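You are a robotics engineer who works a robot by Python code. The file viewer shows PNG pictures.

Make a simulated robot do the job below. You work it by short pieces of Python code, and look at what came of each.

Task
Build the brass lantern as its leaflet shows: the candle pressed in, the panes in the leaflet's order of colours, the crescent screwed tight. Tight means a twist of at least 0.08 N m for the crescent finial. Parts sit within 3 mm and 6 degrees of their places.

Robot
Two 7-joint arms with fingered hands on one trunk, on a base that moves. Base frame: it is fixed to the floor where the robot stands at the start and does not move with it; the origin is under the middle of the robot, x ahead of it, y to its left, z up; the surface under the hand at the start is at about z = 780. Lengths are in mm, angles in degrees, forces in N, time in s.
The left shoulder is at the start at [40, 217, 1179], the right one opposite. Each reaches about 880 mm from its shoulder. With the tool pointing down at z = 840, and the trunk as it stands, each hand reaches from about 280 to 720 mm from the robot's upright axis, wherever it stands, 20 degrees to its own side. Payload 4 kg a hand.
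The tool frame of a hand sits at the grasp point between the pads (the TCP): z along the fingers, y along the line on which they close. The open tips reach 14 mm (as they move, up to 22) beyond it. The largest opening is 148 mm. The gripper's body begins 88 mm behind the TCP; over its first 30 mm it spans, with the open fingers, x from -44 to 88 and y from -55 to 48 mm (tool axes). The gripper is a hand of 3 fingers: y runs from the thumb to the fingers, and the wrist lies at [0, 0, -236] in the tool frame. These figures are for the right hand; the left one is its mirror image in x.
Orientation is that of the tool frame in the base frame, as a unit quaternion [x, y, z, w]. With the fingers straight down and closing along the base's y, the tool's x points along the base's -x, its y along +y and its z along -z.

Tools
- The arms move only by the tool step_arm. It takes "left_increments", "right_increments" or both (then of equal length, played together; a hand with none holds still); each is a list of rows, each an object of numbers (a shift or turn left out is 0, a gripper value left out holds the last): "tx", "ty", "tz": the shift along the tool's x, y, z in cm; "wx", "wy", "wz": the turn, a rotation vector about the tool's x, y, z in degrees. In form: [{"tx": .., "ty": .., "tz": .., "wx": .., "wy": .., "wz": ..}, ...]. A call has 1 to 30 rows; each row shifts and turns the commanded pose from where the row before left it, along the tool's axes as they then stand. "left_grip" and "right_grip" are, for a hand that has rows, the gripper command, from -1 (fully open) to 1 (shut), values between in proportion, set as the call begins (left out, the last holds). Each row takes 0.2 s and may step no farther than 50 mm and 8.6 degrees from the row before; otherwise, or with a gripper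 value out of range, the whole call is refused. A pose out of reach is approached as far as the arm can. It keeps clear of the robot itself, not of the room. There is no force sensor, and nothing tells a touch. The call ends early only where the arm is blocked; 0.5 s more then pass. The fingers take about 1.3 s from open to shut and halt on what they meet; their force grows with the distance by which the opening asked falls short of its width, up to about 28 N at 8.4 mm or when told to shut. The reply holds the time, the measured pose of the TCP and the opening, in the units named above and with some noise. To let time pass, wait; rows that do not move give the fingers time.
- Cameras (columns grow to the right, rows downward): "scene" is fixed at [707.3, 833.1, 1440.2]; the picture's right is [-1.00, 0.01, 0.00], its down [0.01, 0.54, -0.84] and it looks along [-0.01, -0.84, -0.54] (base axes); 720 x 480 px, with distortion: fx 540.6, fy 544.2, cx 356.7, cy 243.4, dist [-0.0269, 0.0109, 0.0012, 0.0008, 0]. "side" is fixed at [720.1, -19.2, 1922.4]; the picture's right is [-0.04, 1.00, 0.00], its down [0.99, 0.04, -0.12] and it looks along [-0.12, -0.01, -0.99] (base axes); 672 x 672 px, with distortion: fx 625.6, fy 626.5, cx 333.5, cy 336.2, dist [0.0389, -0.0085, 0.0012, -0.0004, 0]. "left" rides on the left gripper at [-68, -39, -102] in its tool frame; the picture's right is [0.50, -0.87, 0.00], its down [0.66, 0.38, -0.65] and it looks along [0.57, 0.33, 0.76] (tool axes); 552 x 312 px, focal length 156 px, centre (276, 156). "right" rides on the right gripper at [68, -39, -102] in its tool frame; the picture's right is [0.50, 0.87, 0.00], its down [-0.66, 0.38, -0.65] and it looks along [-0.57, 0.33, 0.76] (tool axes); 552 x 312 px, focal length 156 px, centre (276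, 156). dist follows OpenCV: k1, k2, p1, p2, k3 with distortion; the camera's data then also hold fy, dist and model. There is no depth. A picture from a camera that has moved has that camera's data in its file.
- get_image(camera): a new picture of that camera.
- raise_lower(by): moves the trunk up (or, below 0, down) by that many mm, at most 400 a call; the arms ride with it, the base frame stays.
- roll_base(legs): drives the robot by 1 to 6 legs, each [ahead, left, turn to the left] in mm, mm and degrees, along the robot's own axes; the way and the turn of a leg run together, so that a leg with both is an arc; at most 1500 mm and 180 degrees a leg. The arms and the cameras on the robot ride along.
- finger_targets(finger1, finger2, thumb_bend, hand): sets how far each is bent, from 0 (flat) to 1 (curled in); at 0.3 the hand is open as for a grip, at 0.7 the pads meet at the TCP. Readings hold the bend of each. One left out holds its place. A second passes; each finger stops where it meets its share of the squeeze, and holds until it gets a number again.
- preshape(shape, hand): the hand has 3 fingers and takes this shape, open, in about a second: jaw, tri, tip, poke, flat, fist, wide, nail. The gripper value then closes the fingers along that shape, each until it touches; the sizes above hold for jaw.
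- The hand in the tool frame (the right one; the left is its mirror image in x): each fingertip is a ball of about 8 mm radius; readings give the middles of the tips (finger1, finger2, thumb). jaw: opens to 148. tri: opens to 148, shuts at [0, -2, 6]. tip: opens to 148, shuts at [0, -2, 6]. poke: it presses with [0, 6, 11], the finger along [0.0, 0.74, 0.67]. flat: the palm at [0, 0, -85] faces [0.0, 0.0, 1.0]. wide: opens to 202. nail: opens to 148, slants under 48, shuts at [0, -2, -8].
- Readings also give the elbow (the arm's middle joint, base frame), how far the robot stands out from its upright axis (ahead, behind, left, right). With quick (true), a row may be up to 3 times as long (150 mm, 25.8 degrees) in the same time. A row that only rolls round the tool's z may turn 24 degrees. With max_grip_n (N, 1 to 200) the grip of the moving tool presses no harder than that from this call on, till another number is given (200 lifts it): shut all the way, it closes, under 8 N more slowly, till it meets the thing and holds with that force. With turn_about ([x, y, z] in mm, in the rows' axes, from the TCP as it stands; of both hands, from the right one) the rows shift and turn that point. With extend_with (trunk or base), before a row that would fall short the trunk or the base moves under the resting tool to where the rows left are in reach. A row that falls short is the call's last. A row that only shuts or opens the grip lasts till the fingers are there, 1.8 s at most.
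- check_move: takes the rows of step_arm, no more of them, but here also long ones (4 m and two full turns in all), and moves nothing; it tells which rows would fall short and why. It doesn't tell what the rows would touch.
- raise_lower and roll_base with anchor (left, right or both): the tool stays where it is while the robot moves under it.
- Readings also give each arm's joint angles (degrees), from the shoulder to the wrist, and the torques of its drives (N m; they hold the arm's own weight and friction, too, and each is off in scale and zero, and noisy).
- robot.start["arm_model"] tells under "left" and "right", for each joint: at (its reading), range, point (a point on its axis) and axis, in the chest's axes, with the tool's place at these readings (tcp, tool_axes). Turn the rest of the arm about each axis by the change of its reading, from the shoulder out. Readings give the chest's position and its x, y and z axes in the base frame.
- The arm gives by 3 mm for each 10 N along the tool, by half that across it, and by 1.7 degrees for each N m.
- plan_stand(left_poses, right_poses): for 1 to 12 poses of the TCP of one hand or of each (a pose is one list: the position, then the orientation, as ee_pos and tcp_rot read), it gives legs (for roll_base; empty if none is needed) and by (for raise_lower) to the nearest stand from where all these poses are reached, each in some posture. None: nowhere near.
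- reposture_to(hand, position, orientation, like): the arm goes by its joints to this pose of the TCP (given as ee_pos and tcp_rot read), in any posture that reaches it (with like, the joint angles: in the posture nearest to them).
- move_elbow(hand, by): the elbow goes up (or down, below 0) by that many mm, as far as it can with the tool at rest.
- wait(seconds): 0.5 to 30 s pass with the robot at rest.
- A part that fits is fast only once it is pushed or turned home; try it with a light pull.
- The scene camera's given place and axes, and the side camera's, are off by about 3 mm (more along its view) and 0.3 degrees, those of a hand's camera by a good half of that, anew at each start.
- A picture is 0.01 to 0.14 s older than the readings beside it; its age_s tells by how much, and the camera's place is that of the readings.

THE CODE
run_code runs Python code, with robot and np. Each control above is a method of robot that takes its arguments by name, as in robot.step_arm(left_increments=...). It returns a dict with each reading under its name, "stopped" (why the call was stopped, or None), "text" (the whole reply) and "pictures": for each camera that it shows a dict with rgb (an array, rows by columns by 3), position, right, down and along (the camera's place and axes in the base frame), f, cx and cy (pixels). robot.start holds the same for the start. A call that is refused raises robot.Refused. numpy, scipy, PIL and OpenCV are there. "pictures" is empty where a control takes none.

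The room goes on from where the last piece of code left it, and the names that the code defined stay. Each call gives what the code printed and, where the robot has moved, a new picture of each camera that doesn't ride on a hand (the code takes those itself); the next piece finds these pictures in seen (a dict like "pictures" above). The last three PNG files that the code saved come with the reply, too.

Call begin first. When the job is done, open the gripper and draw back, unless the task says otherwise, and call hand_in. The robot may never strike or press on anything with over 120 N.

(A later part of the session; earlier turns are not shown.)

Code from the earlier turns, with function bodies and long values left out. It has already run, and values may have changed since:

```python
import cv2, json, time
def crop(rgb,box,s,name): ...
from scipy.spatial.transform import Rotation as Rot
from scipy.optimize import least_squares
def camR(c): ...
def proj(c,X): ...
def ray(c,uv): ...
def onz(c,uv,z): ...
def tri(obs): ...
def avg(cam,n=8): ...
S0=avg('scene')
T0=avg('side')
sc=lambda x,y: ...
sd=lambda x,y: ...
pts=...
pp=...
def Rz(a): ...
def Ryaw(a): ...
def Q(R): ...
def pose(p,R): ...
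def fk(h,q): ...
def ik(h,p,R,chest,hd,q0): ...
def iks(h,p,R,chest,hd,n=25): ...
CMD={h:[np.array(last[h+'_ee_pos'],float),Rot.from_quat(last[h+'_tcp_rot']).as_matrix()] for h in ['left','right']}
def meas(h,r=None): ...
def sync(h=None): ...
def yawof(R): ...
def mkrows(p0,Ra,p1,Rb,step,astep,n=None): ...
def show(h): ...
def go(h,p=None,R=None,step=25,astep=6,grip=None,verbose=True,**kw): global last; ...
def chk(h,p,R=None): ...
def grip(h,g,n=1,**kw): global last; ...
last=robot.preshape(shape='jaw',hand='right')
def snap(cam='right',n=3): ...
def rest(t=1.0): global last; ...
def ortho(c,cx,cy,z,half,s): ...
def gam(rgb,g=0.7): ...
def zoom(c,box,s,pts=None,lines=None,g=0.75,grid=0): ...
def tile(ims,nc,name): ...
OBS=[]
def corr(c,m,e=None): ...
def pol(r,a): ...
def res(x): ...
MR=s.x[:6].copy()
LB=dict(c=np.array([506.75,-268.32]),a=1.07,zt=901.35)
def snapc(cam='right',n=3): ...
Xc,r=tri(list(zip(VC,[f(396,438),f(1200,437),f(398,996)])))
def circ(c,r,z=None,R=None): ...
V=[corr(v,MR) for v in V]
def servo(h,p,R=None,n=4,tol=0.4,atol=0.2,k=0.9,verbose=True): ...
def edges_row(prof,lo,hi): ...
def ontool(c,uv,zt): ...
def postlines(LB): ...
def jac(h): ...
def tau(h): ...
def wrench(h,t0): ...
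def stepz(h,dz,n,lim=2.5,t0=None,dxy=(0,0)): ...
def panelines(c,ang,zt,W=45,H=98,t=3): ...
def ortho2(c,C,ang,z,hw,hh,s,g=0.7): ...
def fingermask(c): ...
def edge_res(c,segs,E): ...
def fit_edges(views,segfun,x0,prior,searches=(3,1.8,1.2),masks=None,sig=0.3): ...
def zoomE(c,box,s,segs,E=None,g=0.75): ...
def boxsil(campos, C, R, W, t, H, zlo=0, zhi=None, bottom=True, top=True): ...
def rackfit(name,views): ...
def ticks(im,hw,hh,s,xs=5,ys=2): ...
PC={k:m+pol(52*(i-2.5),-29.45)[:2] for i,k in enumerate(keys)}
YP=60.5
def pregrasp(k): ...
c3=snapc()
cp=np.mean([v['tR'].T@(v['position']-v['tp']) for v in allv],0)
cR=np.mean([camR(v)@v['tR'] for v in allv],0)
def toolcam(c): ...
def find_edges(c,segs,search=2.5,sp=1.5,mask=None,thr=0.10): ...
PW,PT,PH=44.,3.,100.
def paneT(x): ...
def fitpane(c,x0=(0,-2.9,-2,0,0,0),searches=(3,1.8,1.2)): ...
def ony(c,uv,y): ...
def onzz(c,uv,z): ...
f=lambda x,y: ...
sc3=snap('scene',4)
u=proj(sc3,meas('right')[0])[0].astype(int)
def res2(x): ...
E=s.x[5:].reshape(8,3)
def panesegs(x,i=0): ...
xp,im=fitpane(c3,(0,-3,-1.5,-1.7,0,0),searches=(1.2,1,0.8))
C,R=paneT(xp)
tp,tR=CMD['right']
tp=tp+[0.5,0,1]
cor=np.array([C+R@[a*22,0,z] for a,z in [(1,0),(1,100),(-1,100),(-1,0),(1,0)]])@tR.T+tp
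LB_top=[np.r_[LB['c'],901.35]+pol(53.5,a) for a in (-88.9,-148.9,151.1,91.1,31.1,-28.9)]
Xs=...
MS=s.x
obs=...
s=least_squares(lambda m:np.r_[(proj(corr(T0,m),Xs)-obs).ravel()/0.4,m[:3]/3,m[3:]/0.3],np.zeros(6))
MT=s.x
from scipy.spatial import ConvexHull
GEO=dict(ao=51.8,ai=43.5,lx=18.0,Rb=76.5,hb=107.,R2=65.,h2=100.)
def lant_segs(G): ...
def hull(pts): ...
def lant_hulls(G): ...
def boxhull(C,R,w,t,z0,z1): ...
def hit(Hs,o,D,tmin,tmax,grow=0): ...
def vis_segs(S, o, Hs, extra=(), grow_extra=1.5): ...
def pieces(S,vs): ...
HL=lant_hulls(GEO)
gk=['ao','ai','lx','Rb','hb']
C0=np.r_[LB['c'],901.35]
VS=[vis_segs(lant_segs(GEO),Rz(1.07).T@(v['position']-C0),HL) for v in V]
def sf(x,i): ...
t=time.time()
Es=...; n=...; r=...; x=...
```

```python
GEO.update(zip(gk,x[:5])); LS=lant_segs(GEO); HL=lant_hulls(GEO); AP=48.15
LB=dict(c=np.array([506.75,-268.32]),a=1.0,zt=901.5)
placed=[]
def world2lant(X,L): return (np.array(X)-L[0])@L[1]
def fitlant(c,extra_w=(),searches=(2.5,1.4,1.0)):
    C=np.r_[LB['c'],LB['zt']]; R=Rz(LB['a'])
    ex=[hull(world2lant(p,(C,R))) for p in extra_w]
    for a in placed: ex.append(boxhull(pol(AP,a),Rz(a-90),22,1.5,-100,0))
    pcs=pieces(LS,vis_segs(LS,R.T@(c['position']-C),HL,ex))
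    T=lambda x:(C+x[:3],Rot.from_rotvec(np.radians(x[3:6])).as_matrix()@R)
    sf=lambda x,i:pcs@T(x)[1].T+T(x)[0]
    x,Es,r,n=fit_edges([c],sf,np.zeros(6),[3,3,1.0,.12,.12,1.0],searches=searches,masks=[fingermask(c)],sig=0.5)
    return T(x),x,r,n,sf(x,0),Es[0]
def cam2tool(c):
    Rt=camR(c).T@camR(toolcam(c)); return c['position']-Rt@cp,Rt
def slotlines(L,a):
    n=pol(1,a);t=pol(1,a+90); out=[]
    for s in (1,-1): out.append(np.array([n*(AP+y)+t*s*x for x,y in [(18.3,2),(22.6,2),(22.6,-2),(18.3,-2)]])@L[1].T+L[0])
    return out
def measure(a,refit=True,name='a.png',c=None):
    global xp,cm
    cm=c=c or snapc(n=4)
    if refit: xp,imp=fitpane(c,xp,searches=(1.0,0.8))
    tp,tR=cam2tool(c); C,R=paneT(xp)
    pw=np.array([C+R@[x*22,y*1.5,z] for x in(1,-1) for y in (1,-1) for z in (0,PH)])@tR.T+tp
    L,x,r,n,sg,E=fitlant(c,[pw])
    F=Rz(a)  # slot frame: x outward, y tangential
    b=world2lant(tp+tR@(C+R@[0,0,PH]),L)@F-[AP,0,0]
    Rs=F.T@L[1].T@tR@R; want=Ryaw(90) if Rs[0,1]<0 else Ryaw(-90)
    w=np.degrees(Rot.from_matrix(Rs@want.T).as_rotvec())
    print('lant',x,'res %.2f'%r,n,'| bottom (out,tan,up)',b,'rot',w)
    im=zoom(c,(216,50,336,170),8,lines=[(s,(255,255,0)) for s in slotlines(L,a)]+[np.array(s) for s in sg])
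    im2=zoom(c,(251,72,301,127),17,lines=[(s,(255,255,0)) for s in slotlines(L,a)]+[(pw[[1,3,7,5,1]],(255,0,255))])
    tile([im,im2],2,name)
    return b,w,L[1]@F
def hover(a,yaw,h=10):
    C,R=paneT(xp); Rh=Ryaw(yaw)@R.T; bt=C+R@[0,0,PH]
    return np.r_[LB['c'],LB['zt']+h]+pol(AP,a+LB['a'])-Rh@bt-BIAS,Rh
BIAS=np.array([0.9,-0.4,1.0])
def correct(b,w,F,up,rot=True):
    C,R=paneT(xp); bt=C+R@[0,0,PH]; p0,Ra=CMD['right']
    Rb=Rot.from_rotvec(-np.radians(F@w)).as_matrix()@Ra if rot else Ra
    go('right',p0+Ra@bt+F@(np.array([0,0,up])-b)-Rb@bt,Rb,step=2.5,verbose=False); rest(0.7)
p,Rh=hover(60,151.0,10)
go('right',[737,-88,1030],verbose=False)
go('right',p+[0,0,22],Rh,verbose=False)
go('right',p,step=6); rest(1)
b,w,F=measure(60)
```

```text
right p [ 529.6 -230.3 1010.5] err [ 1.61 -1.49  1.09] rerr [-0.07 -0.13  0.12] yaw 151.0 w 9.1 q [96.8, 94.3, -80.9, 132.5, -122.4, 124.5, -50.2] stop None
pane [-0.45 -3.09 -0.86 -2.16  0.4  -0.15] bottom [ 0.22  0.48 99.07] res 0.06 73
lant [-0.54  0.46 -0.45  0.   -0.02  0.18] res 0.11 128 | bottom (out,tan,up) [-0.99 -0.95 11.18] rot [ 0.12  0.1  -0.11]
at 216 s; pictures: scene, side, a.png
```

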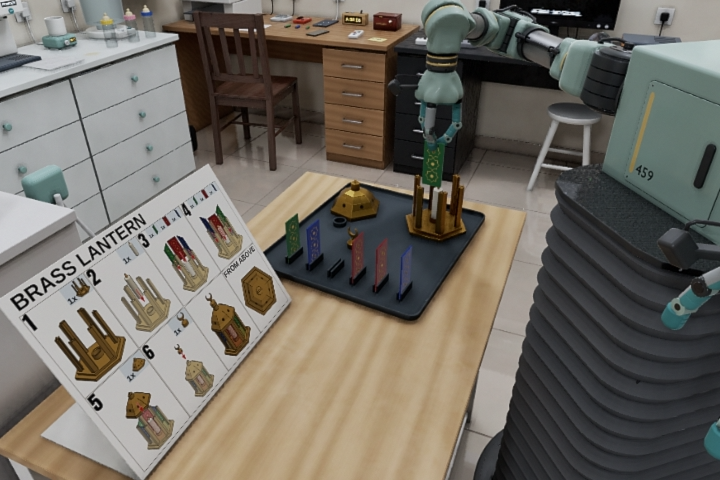

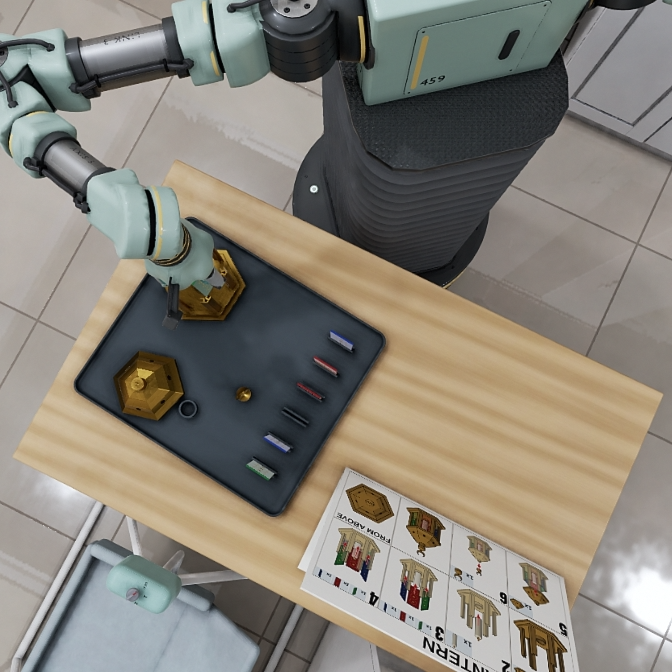

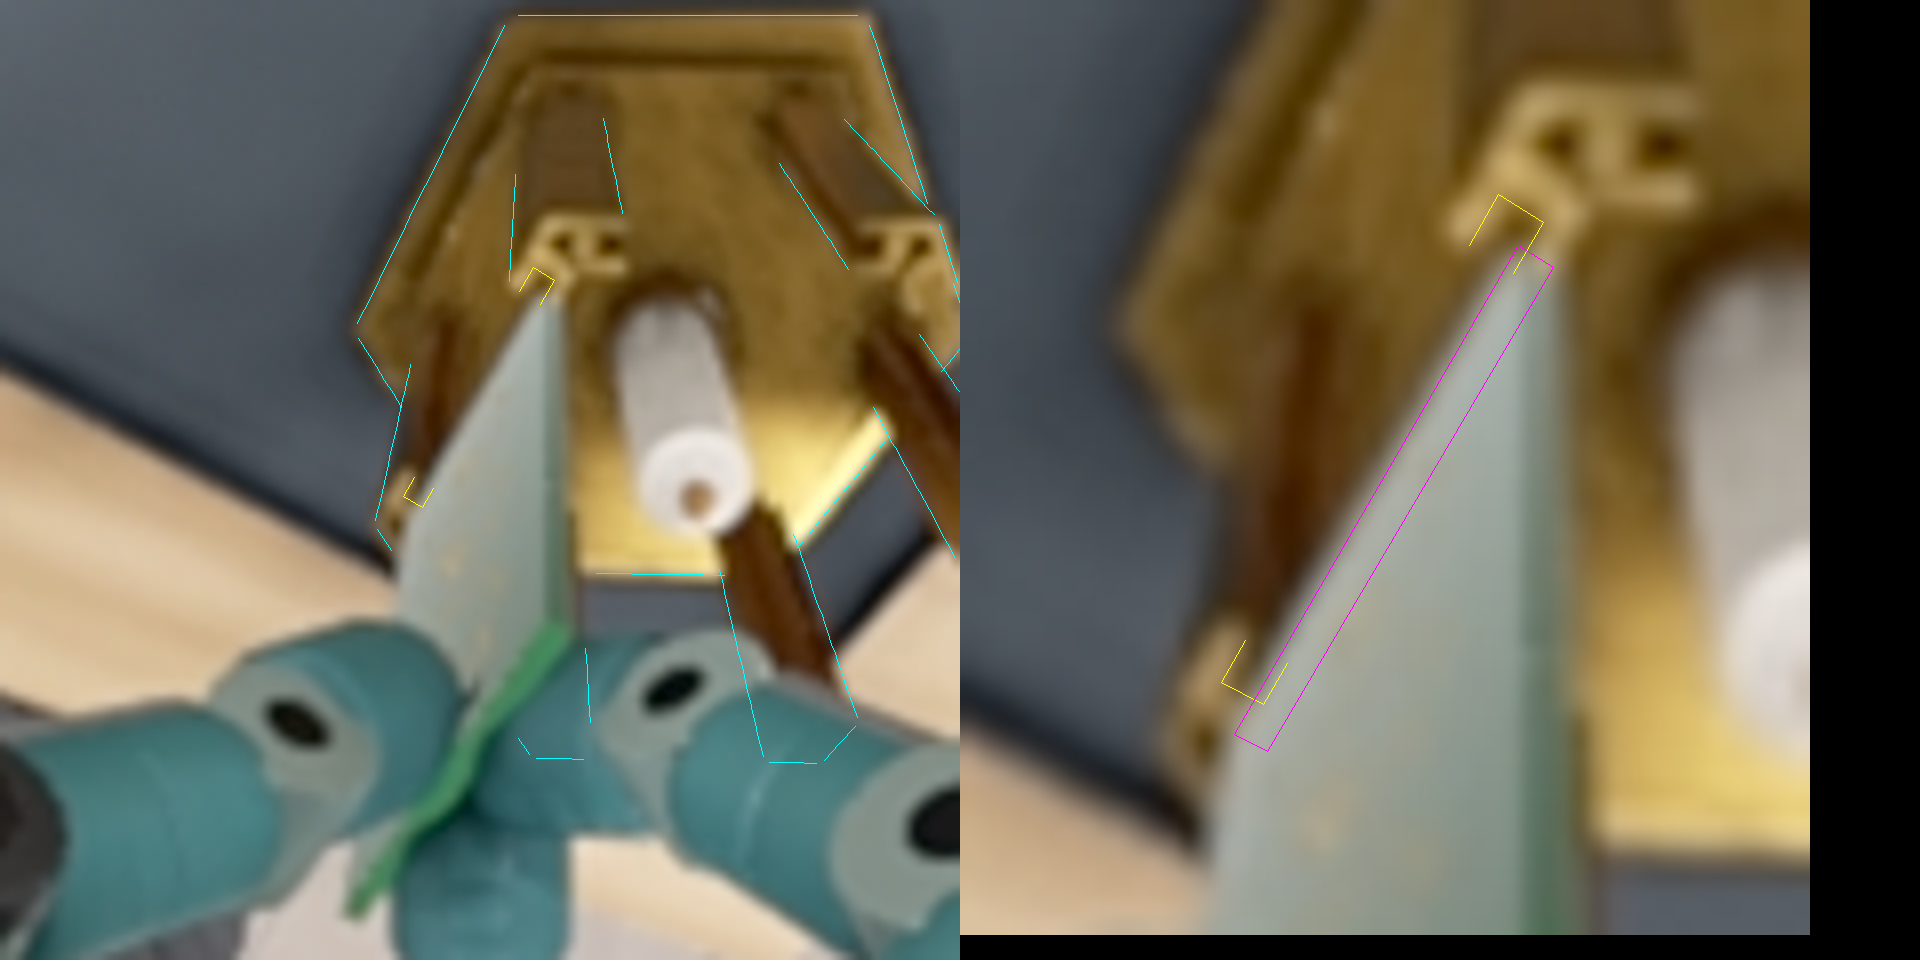

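```python
correct(b,w,F,4.0,rot=False); b,w,F=measure(60,name='b.png')
correct(b,w,F,2.2,rot=False); b,w,F=measure(60)
import os; os.remove('b.png')
```

```text
pane [-0.43 -3.12 -0.9  -2.18  0.54 -0.15] bottom [ 0.46  0.5  99.02] res 0.07 76
lant [-0.08 -0.63  0.43 -0.04 -0.01 -0.22] res 0.12 133 | bottom (out,tan,up) [-0.56  0.02  4.4 ] rot [-0.    0.12  0.36]
pane [-0.37 -3.14 -1.   -2.19  0.5  -0.17] bottom [ 0.47  0.48 98.93] res 0.07 77
lant [ 0.69  0.79 -0.96  0.   -0.04  0.04] res 0.14 133 | bottom (out,tan,up) [ 0.58 -0.41  2.53] rot [-0.05  0.17  0.08]
at 219 s; pictures: scene, side, a.png
```

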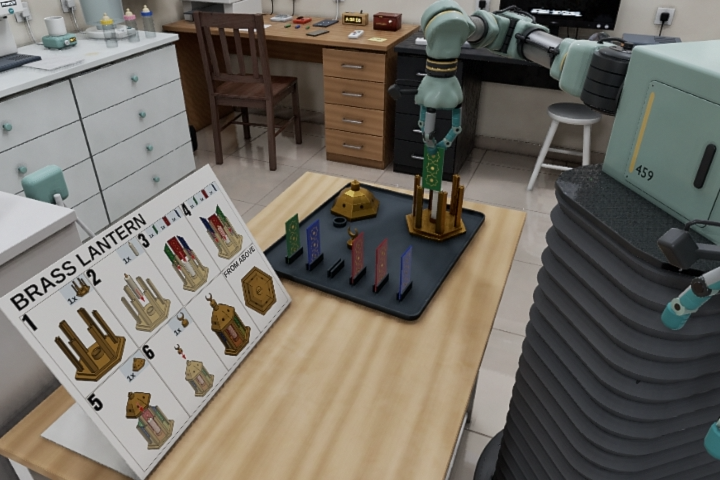

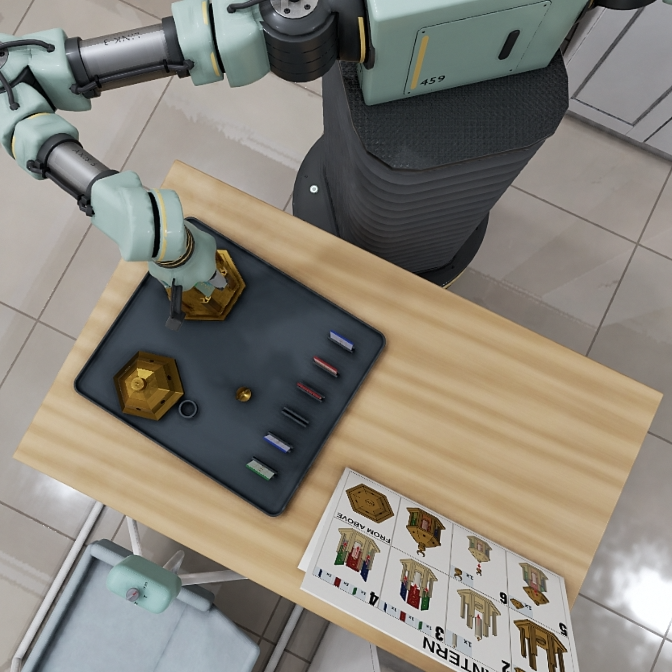

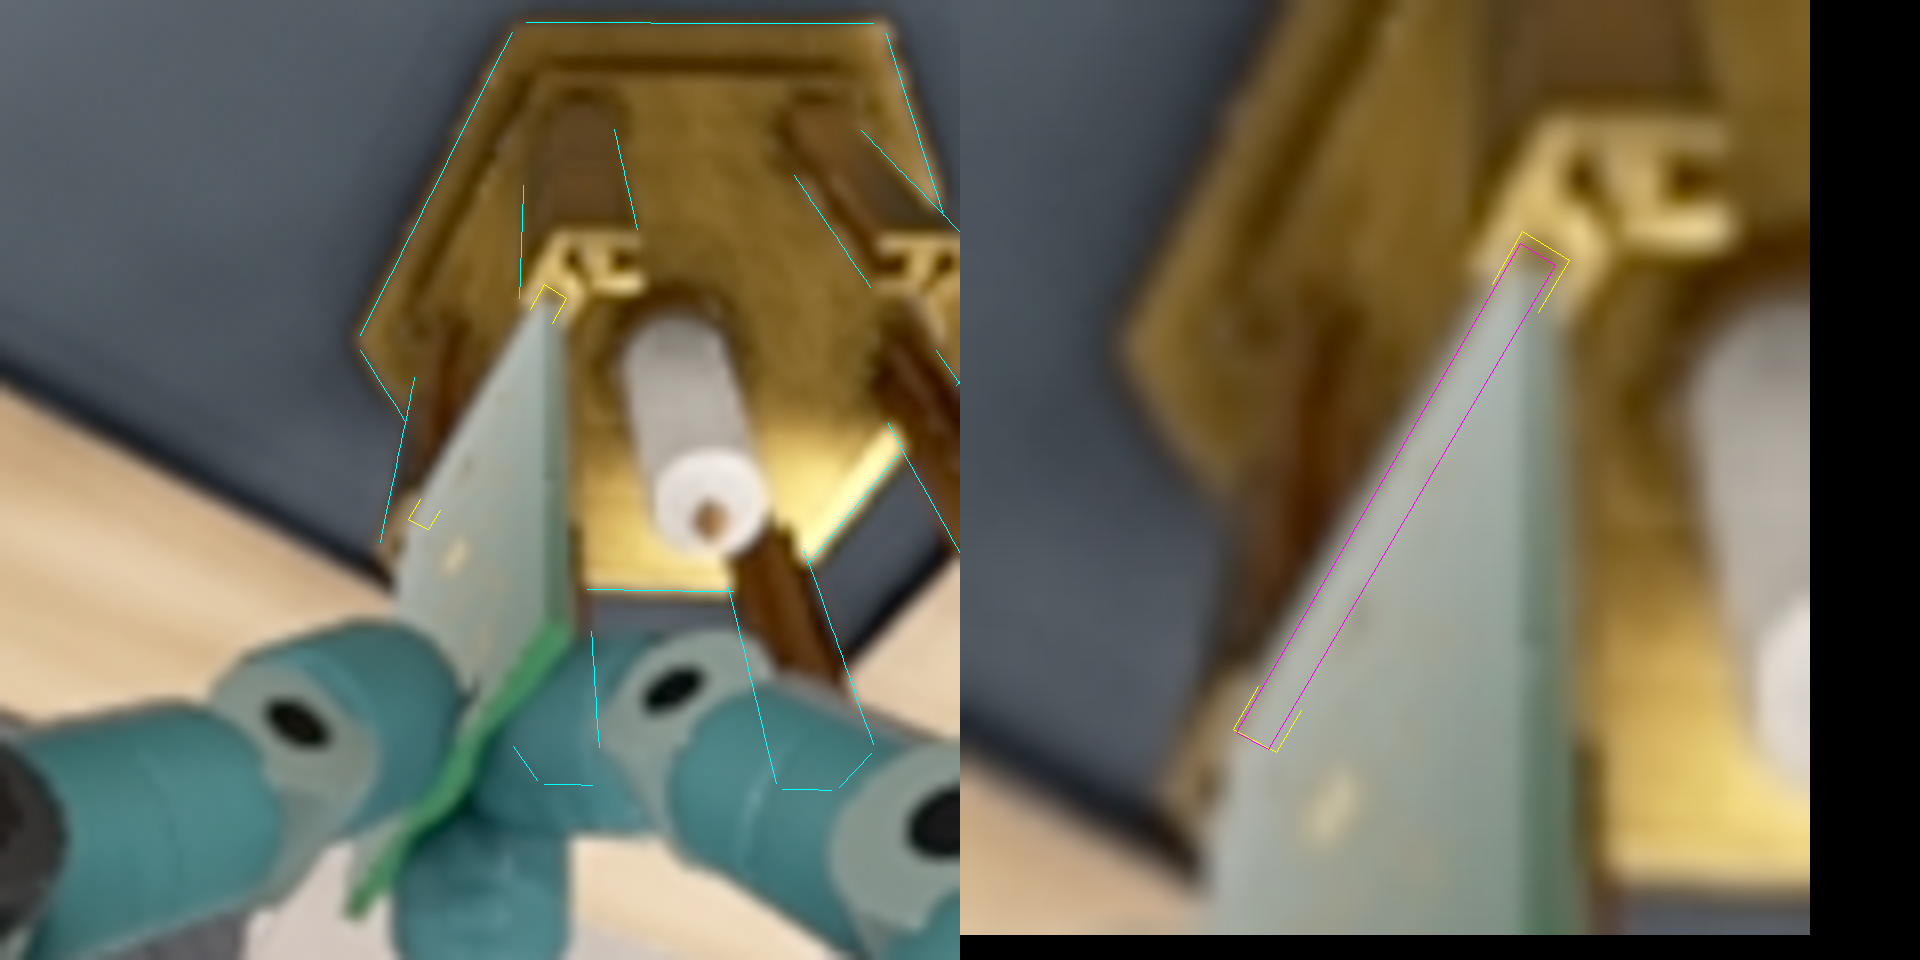

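```python
t0=tau('right')
def step_corr(b,w,F,up,k=0.7):
    bb=b.copy(); bb[:2]*=k; correct(bb,w,F,up,rot=False); print('  F',wrench('right',t0)[:3])
step_corr(b,w,F,1.0); b,w,F=measure(60)
step_corr(b,w,F,-1.0); b,w,F=measure(60)
```

```text
F [-1.24 -1.11 -1.19]
pane [-0.4  -3.11 -0.96 -2.18  0.47 -0.16] bottom [ 0.39  0.5  98.97] res 0.07 77
lant [-0.54  2.01 -0.8   0.    0.02 -0.22] res 0.17 133 | bottom (out,tan,up) [-0.37  0.89  0.86] rot [-0.03  0.18  0.44]
  F [-1.79 -0.59  0.51]
pane [-0.36 -3.14 -1.03 -2.18  0.56 -0.23] bottom [ 0.58  0.47 98.89] res 0.08 77
lant [-1.66  1.2   0.09  0.    0.04  0.01] res 0.19 134 | bottom (out,tan,up) [ 0.53 -0.45 -0.48] rot [0.   0.21 0.27]
at 223 s; pictures: scene, side, a.png
```

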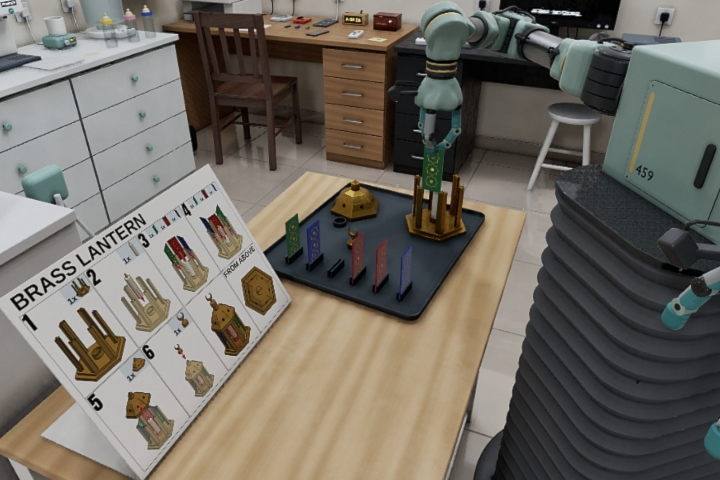

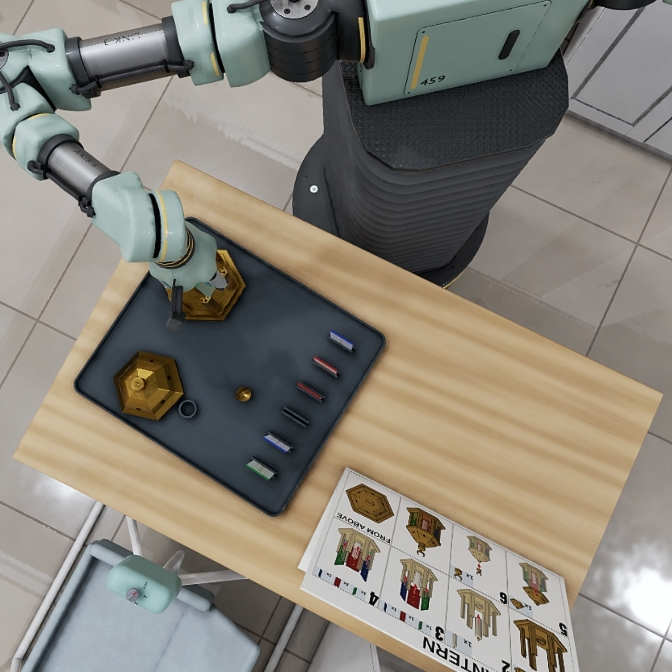

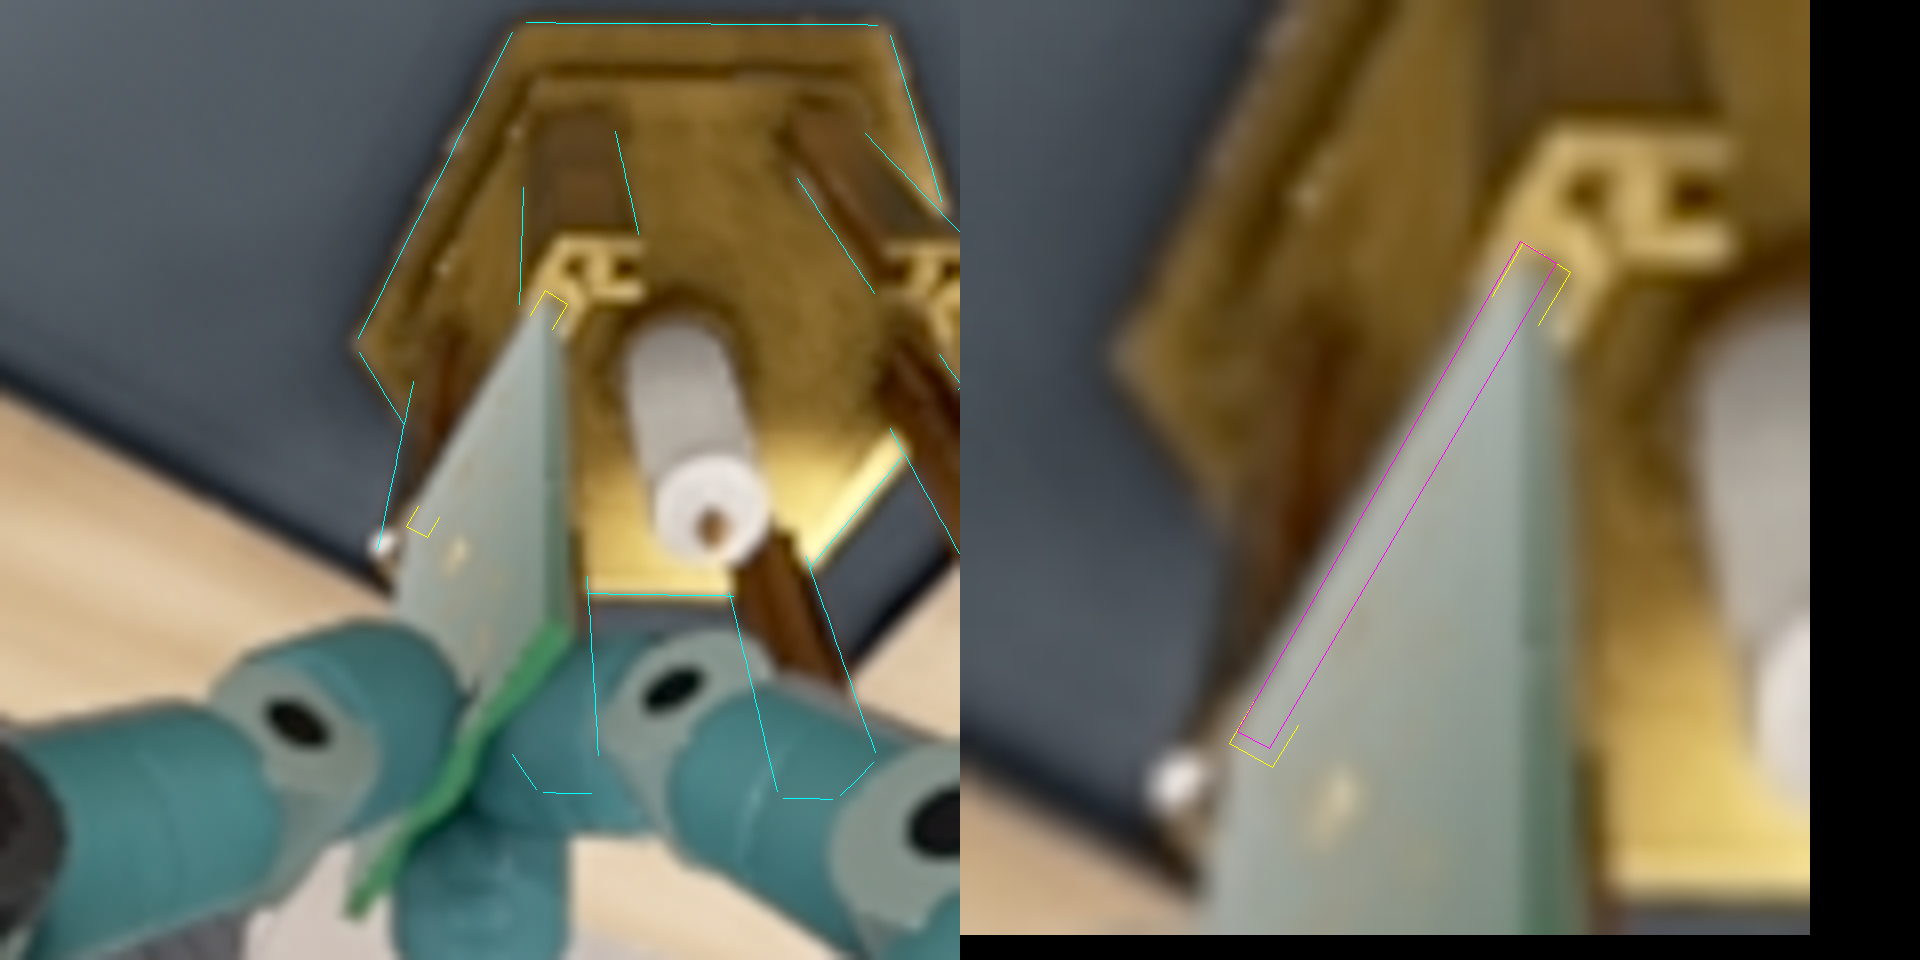

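```python
step_corr(b,w,F,-2.0,k=0.3); b,w,F=measure(60)
step_corr(b,w,F,b[2]-1.5,k=0.2); b,w,F=measure(60); print(last['right_fingertips'])
```

```text
F [-1.67 -1.98 -0.3 ]
pane [-0.31 -3.15 -1.08 -2.18  0.54 -0.22] bottom [ 0.59  0.46 98.85] res 0.08 77
lant [ 0.78  1.09 -1.6  -0.03 -0.02  0.08] res 0.15 133 | bottom (out,tan,up) [ 0.47 -0.11 -1.62] rot [-0.03  0.18  0.15]
  F [-0.55 -0.81 -0.07]
pane [-0.32 -3.16 -1.07 -2.18  0.52 -0.19] bottom [ 0.55  0.45 98.86] res 0.08 80
lant [-1.    1.04 -0.27 -0.02 -0.    0.04] res 0.10 139 | bottom (out,tan,up) [ 0.09 -0.16 -3.78] rot [0.04 0.14 0.12]
[[5.3, 4.1, 2.9], [-5.7, 3.9, 2.8], [0.7, -9.7, 3.9]]
at 225 s; pictures: scene, side, a.png
```

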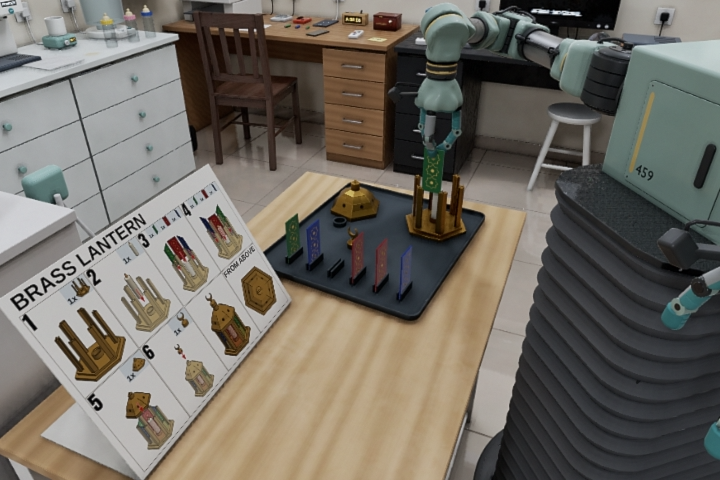

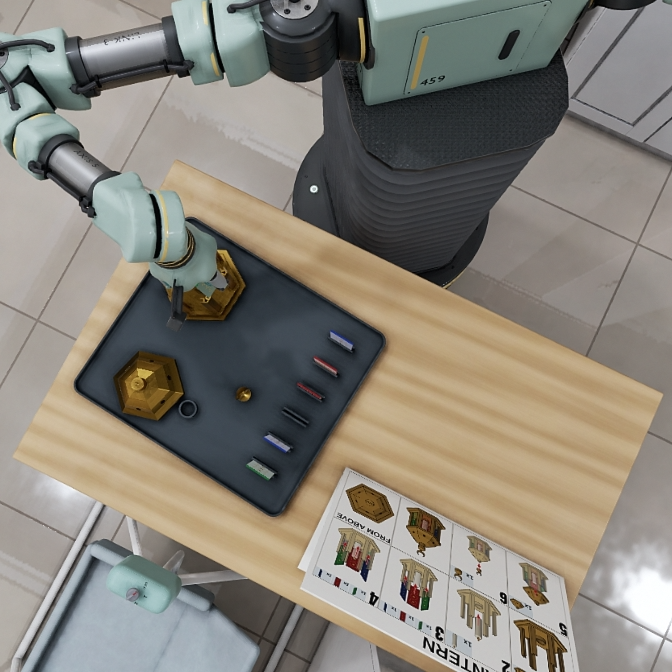

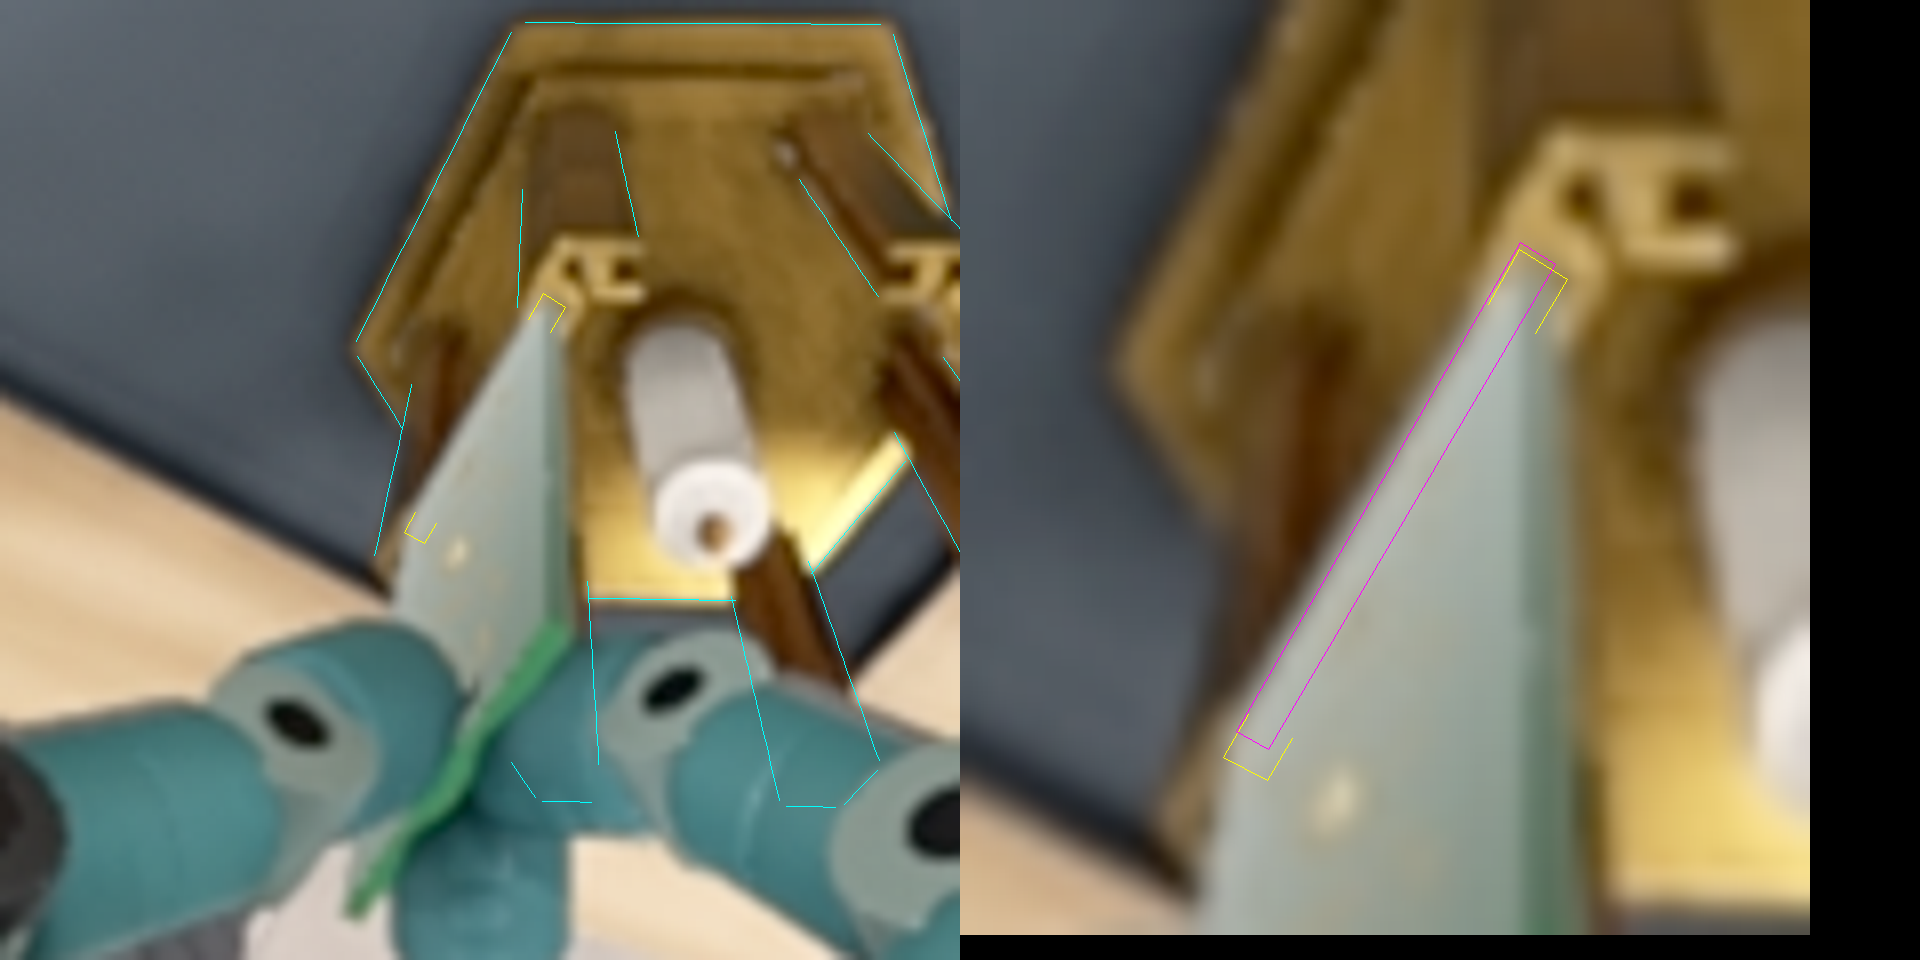

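```python
def slide(d,st=6,flim=6.5):
    n=int(np.ceil(d/st)); Fs=[]
    for i in range(n):
        go('right',CMD['right'][0]+[0,0,-d/n],step=3,verbose=False); Fz=wrench('right',t0)[:3]; Fs.append(Fz.round(1).tolist())
        if Fz[2]>flim: print('force',Fs); return False
    print(Fs); return True
ok=slide(8,4) and slide(30); rest(0.5); b,w,F=measure(60,name='b.png')
if ok: 
    ok=slide(80+b[2]); rest(0.5); b,w,F=measure(60); show('right')
    zoom(cm,(176,30,376,230),6).save('a.png')
```

```text
[[0.3, 0.4, 1.0], [1.8, 1.0, 1.4]]
[[1.0, -1.4, 1.5], [3.6, -0.0, 2.3], [1.6, 0.7, 1.1], [4.2, 0.4, 3.2], [2.5, 0.9, 2.0]]
pane [ 0.01 -3.35 -1.62 -2.28  1.68 -0.8 ] bottom [ 2.81  0.41 98.27] res 0.14 78
lant [-1.92  0.35 -0.48  0.01  0.11 -0.25] res 0.18 175 | bottom (out,tan,up) [  0.49  -1.94 -40.83] rot [-1.24  0.29  0.89]
[[2.2, 0.1, 1.2], [2.5, 0.4, -0.3], [4.1, 1.3, 0.3], [4.2, 0.6, 1.8], [4.6, 1.4, 1.8], [3.9, 1.0, 1.2], [4.9, 0.2, 1.4]]
pane [-0.07 -3.31 -1.48 -2.26  1.79 -0.44] bottom [ 2.91  0.42 98.4 ] res 0.12 70
lant [-0.43  0.73 -0.91  0.03 -0.15 -0.01] res 0.15 269 | bottom (out,tan,up) [ -0.11  -1.74 -80.9 ] rot [-1.22  0.37  0.41]
right p [ 527.7 -227.3  918.7] err [-0.18  0.14  2.25] rerr [ 0.07 -0.05  0.01] yaw 150.9 w 9.0 q [87.0, 95.7, -91.9, 134.3, -124.0, 101.6, -38.8] stop None
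at 237 s; pictures: scene, side, b.png, a.png
```

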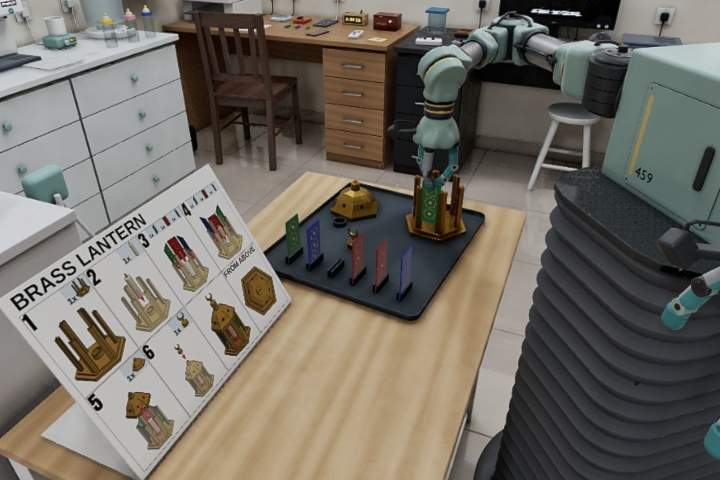

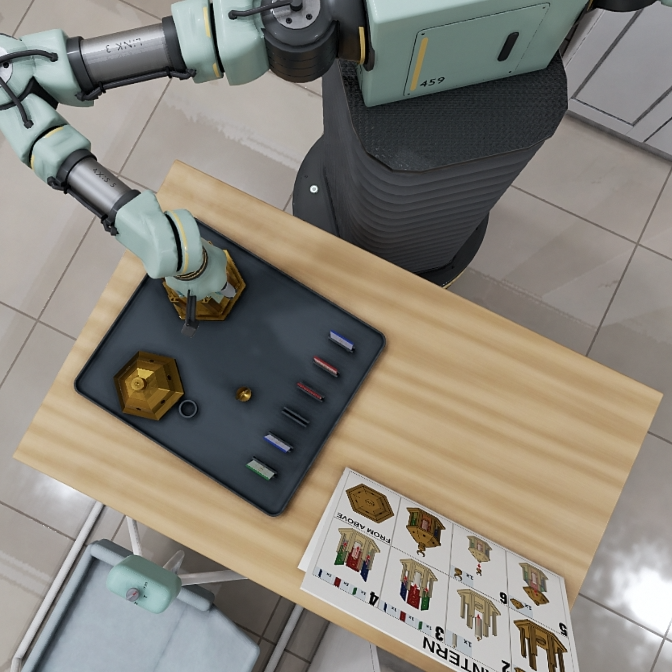

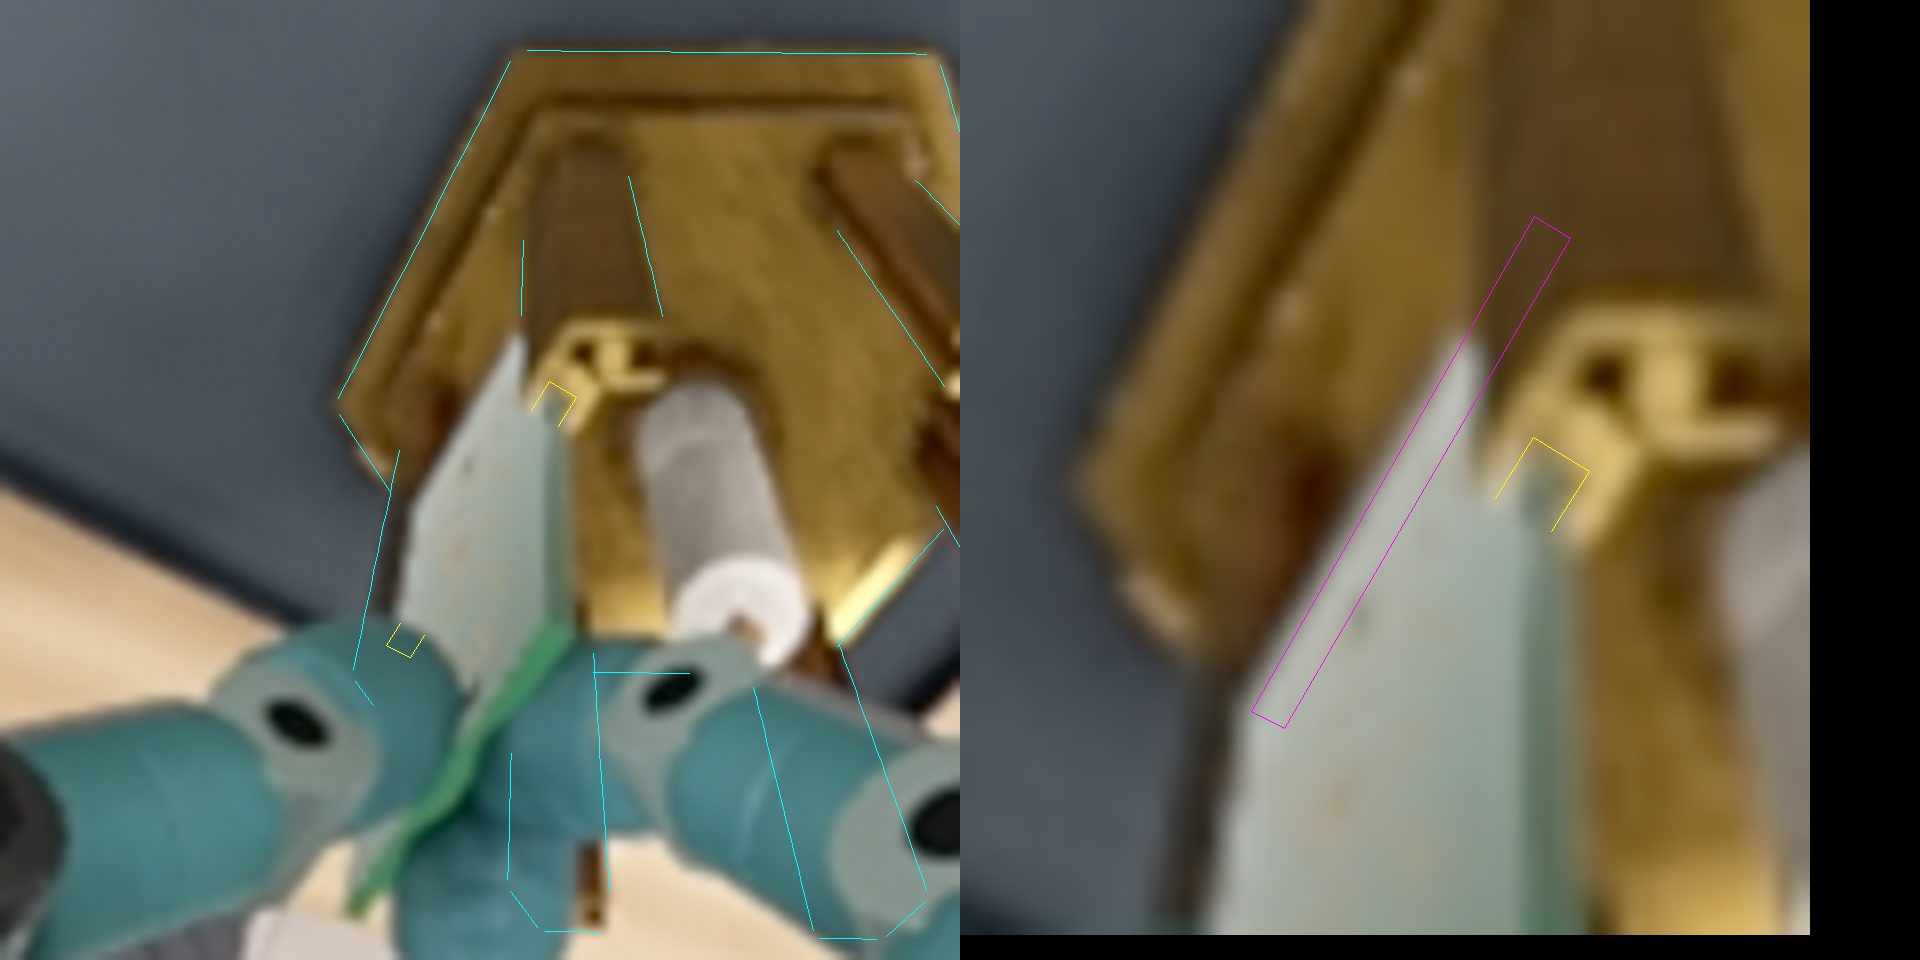

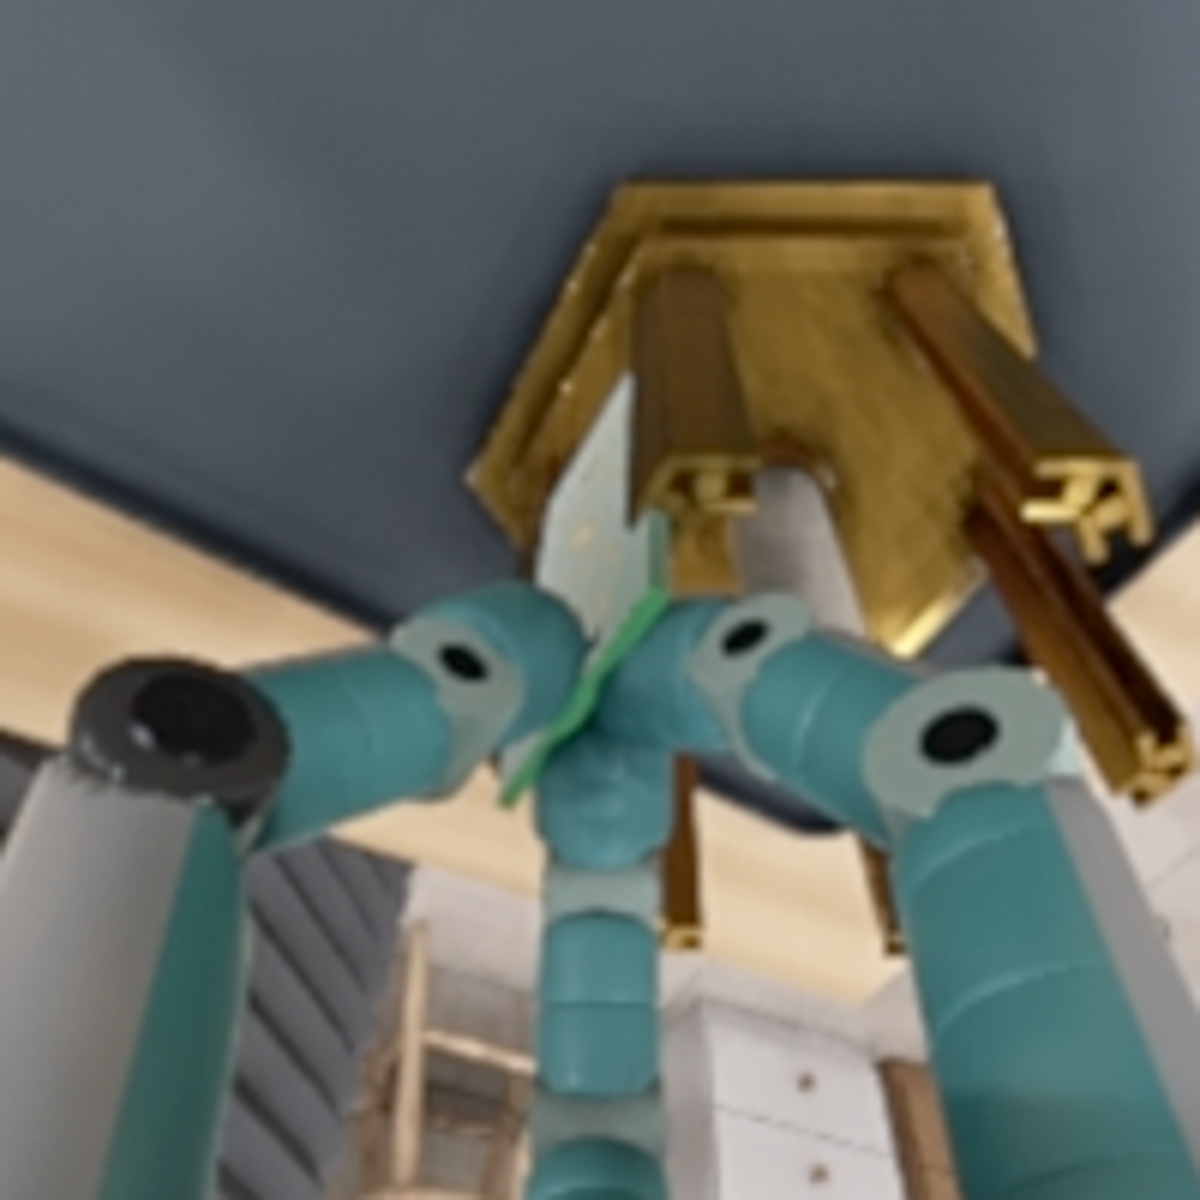

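```python
def release_and_look(a):
    grip('right',0.7,n=3); c1=snapc()
    go('right',CMD['right'][0]+[0,0,15],step=5,verbose=False); grip('right',0.0); rest(0.5)
    c=snapc(); s=corr(snap('scene'),MS)
    pl=panelines(np.r_[LB['c'],0]+pol(AP,a+LB['a']),a+LB['a']+90,LB['zt']-1,44,100)
    tile([zoom(c1,(216,50,336,170),6),zoom(c,(216,40,336,160),6,lines=pl[:1]),zoom(s,(400,160,472,250),8)],3,'a.png')
    return c
c=release_and_look(60)
```

```text
grip 0.7 w 21.4 [0.64, 0.64, 0.64] [[17.0, 9.9, 6.6], [-15.3, 8.7, 6.2], [0.1, -18.9, 6.1]] None
grip 0.0 w 73.5 [0.5, 0.5, 0.5] [[37.8, 21.7, 5.6], [-39.4, 22.3, 6.2], [0.6, -44.4, 4.4]] None
at 241 s; pictures: scene, side
```

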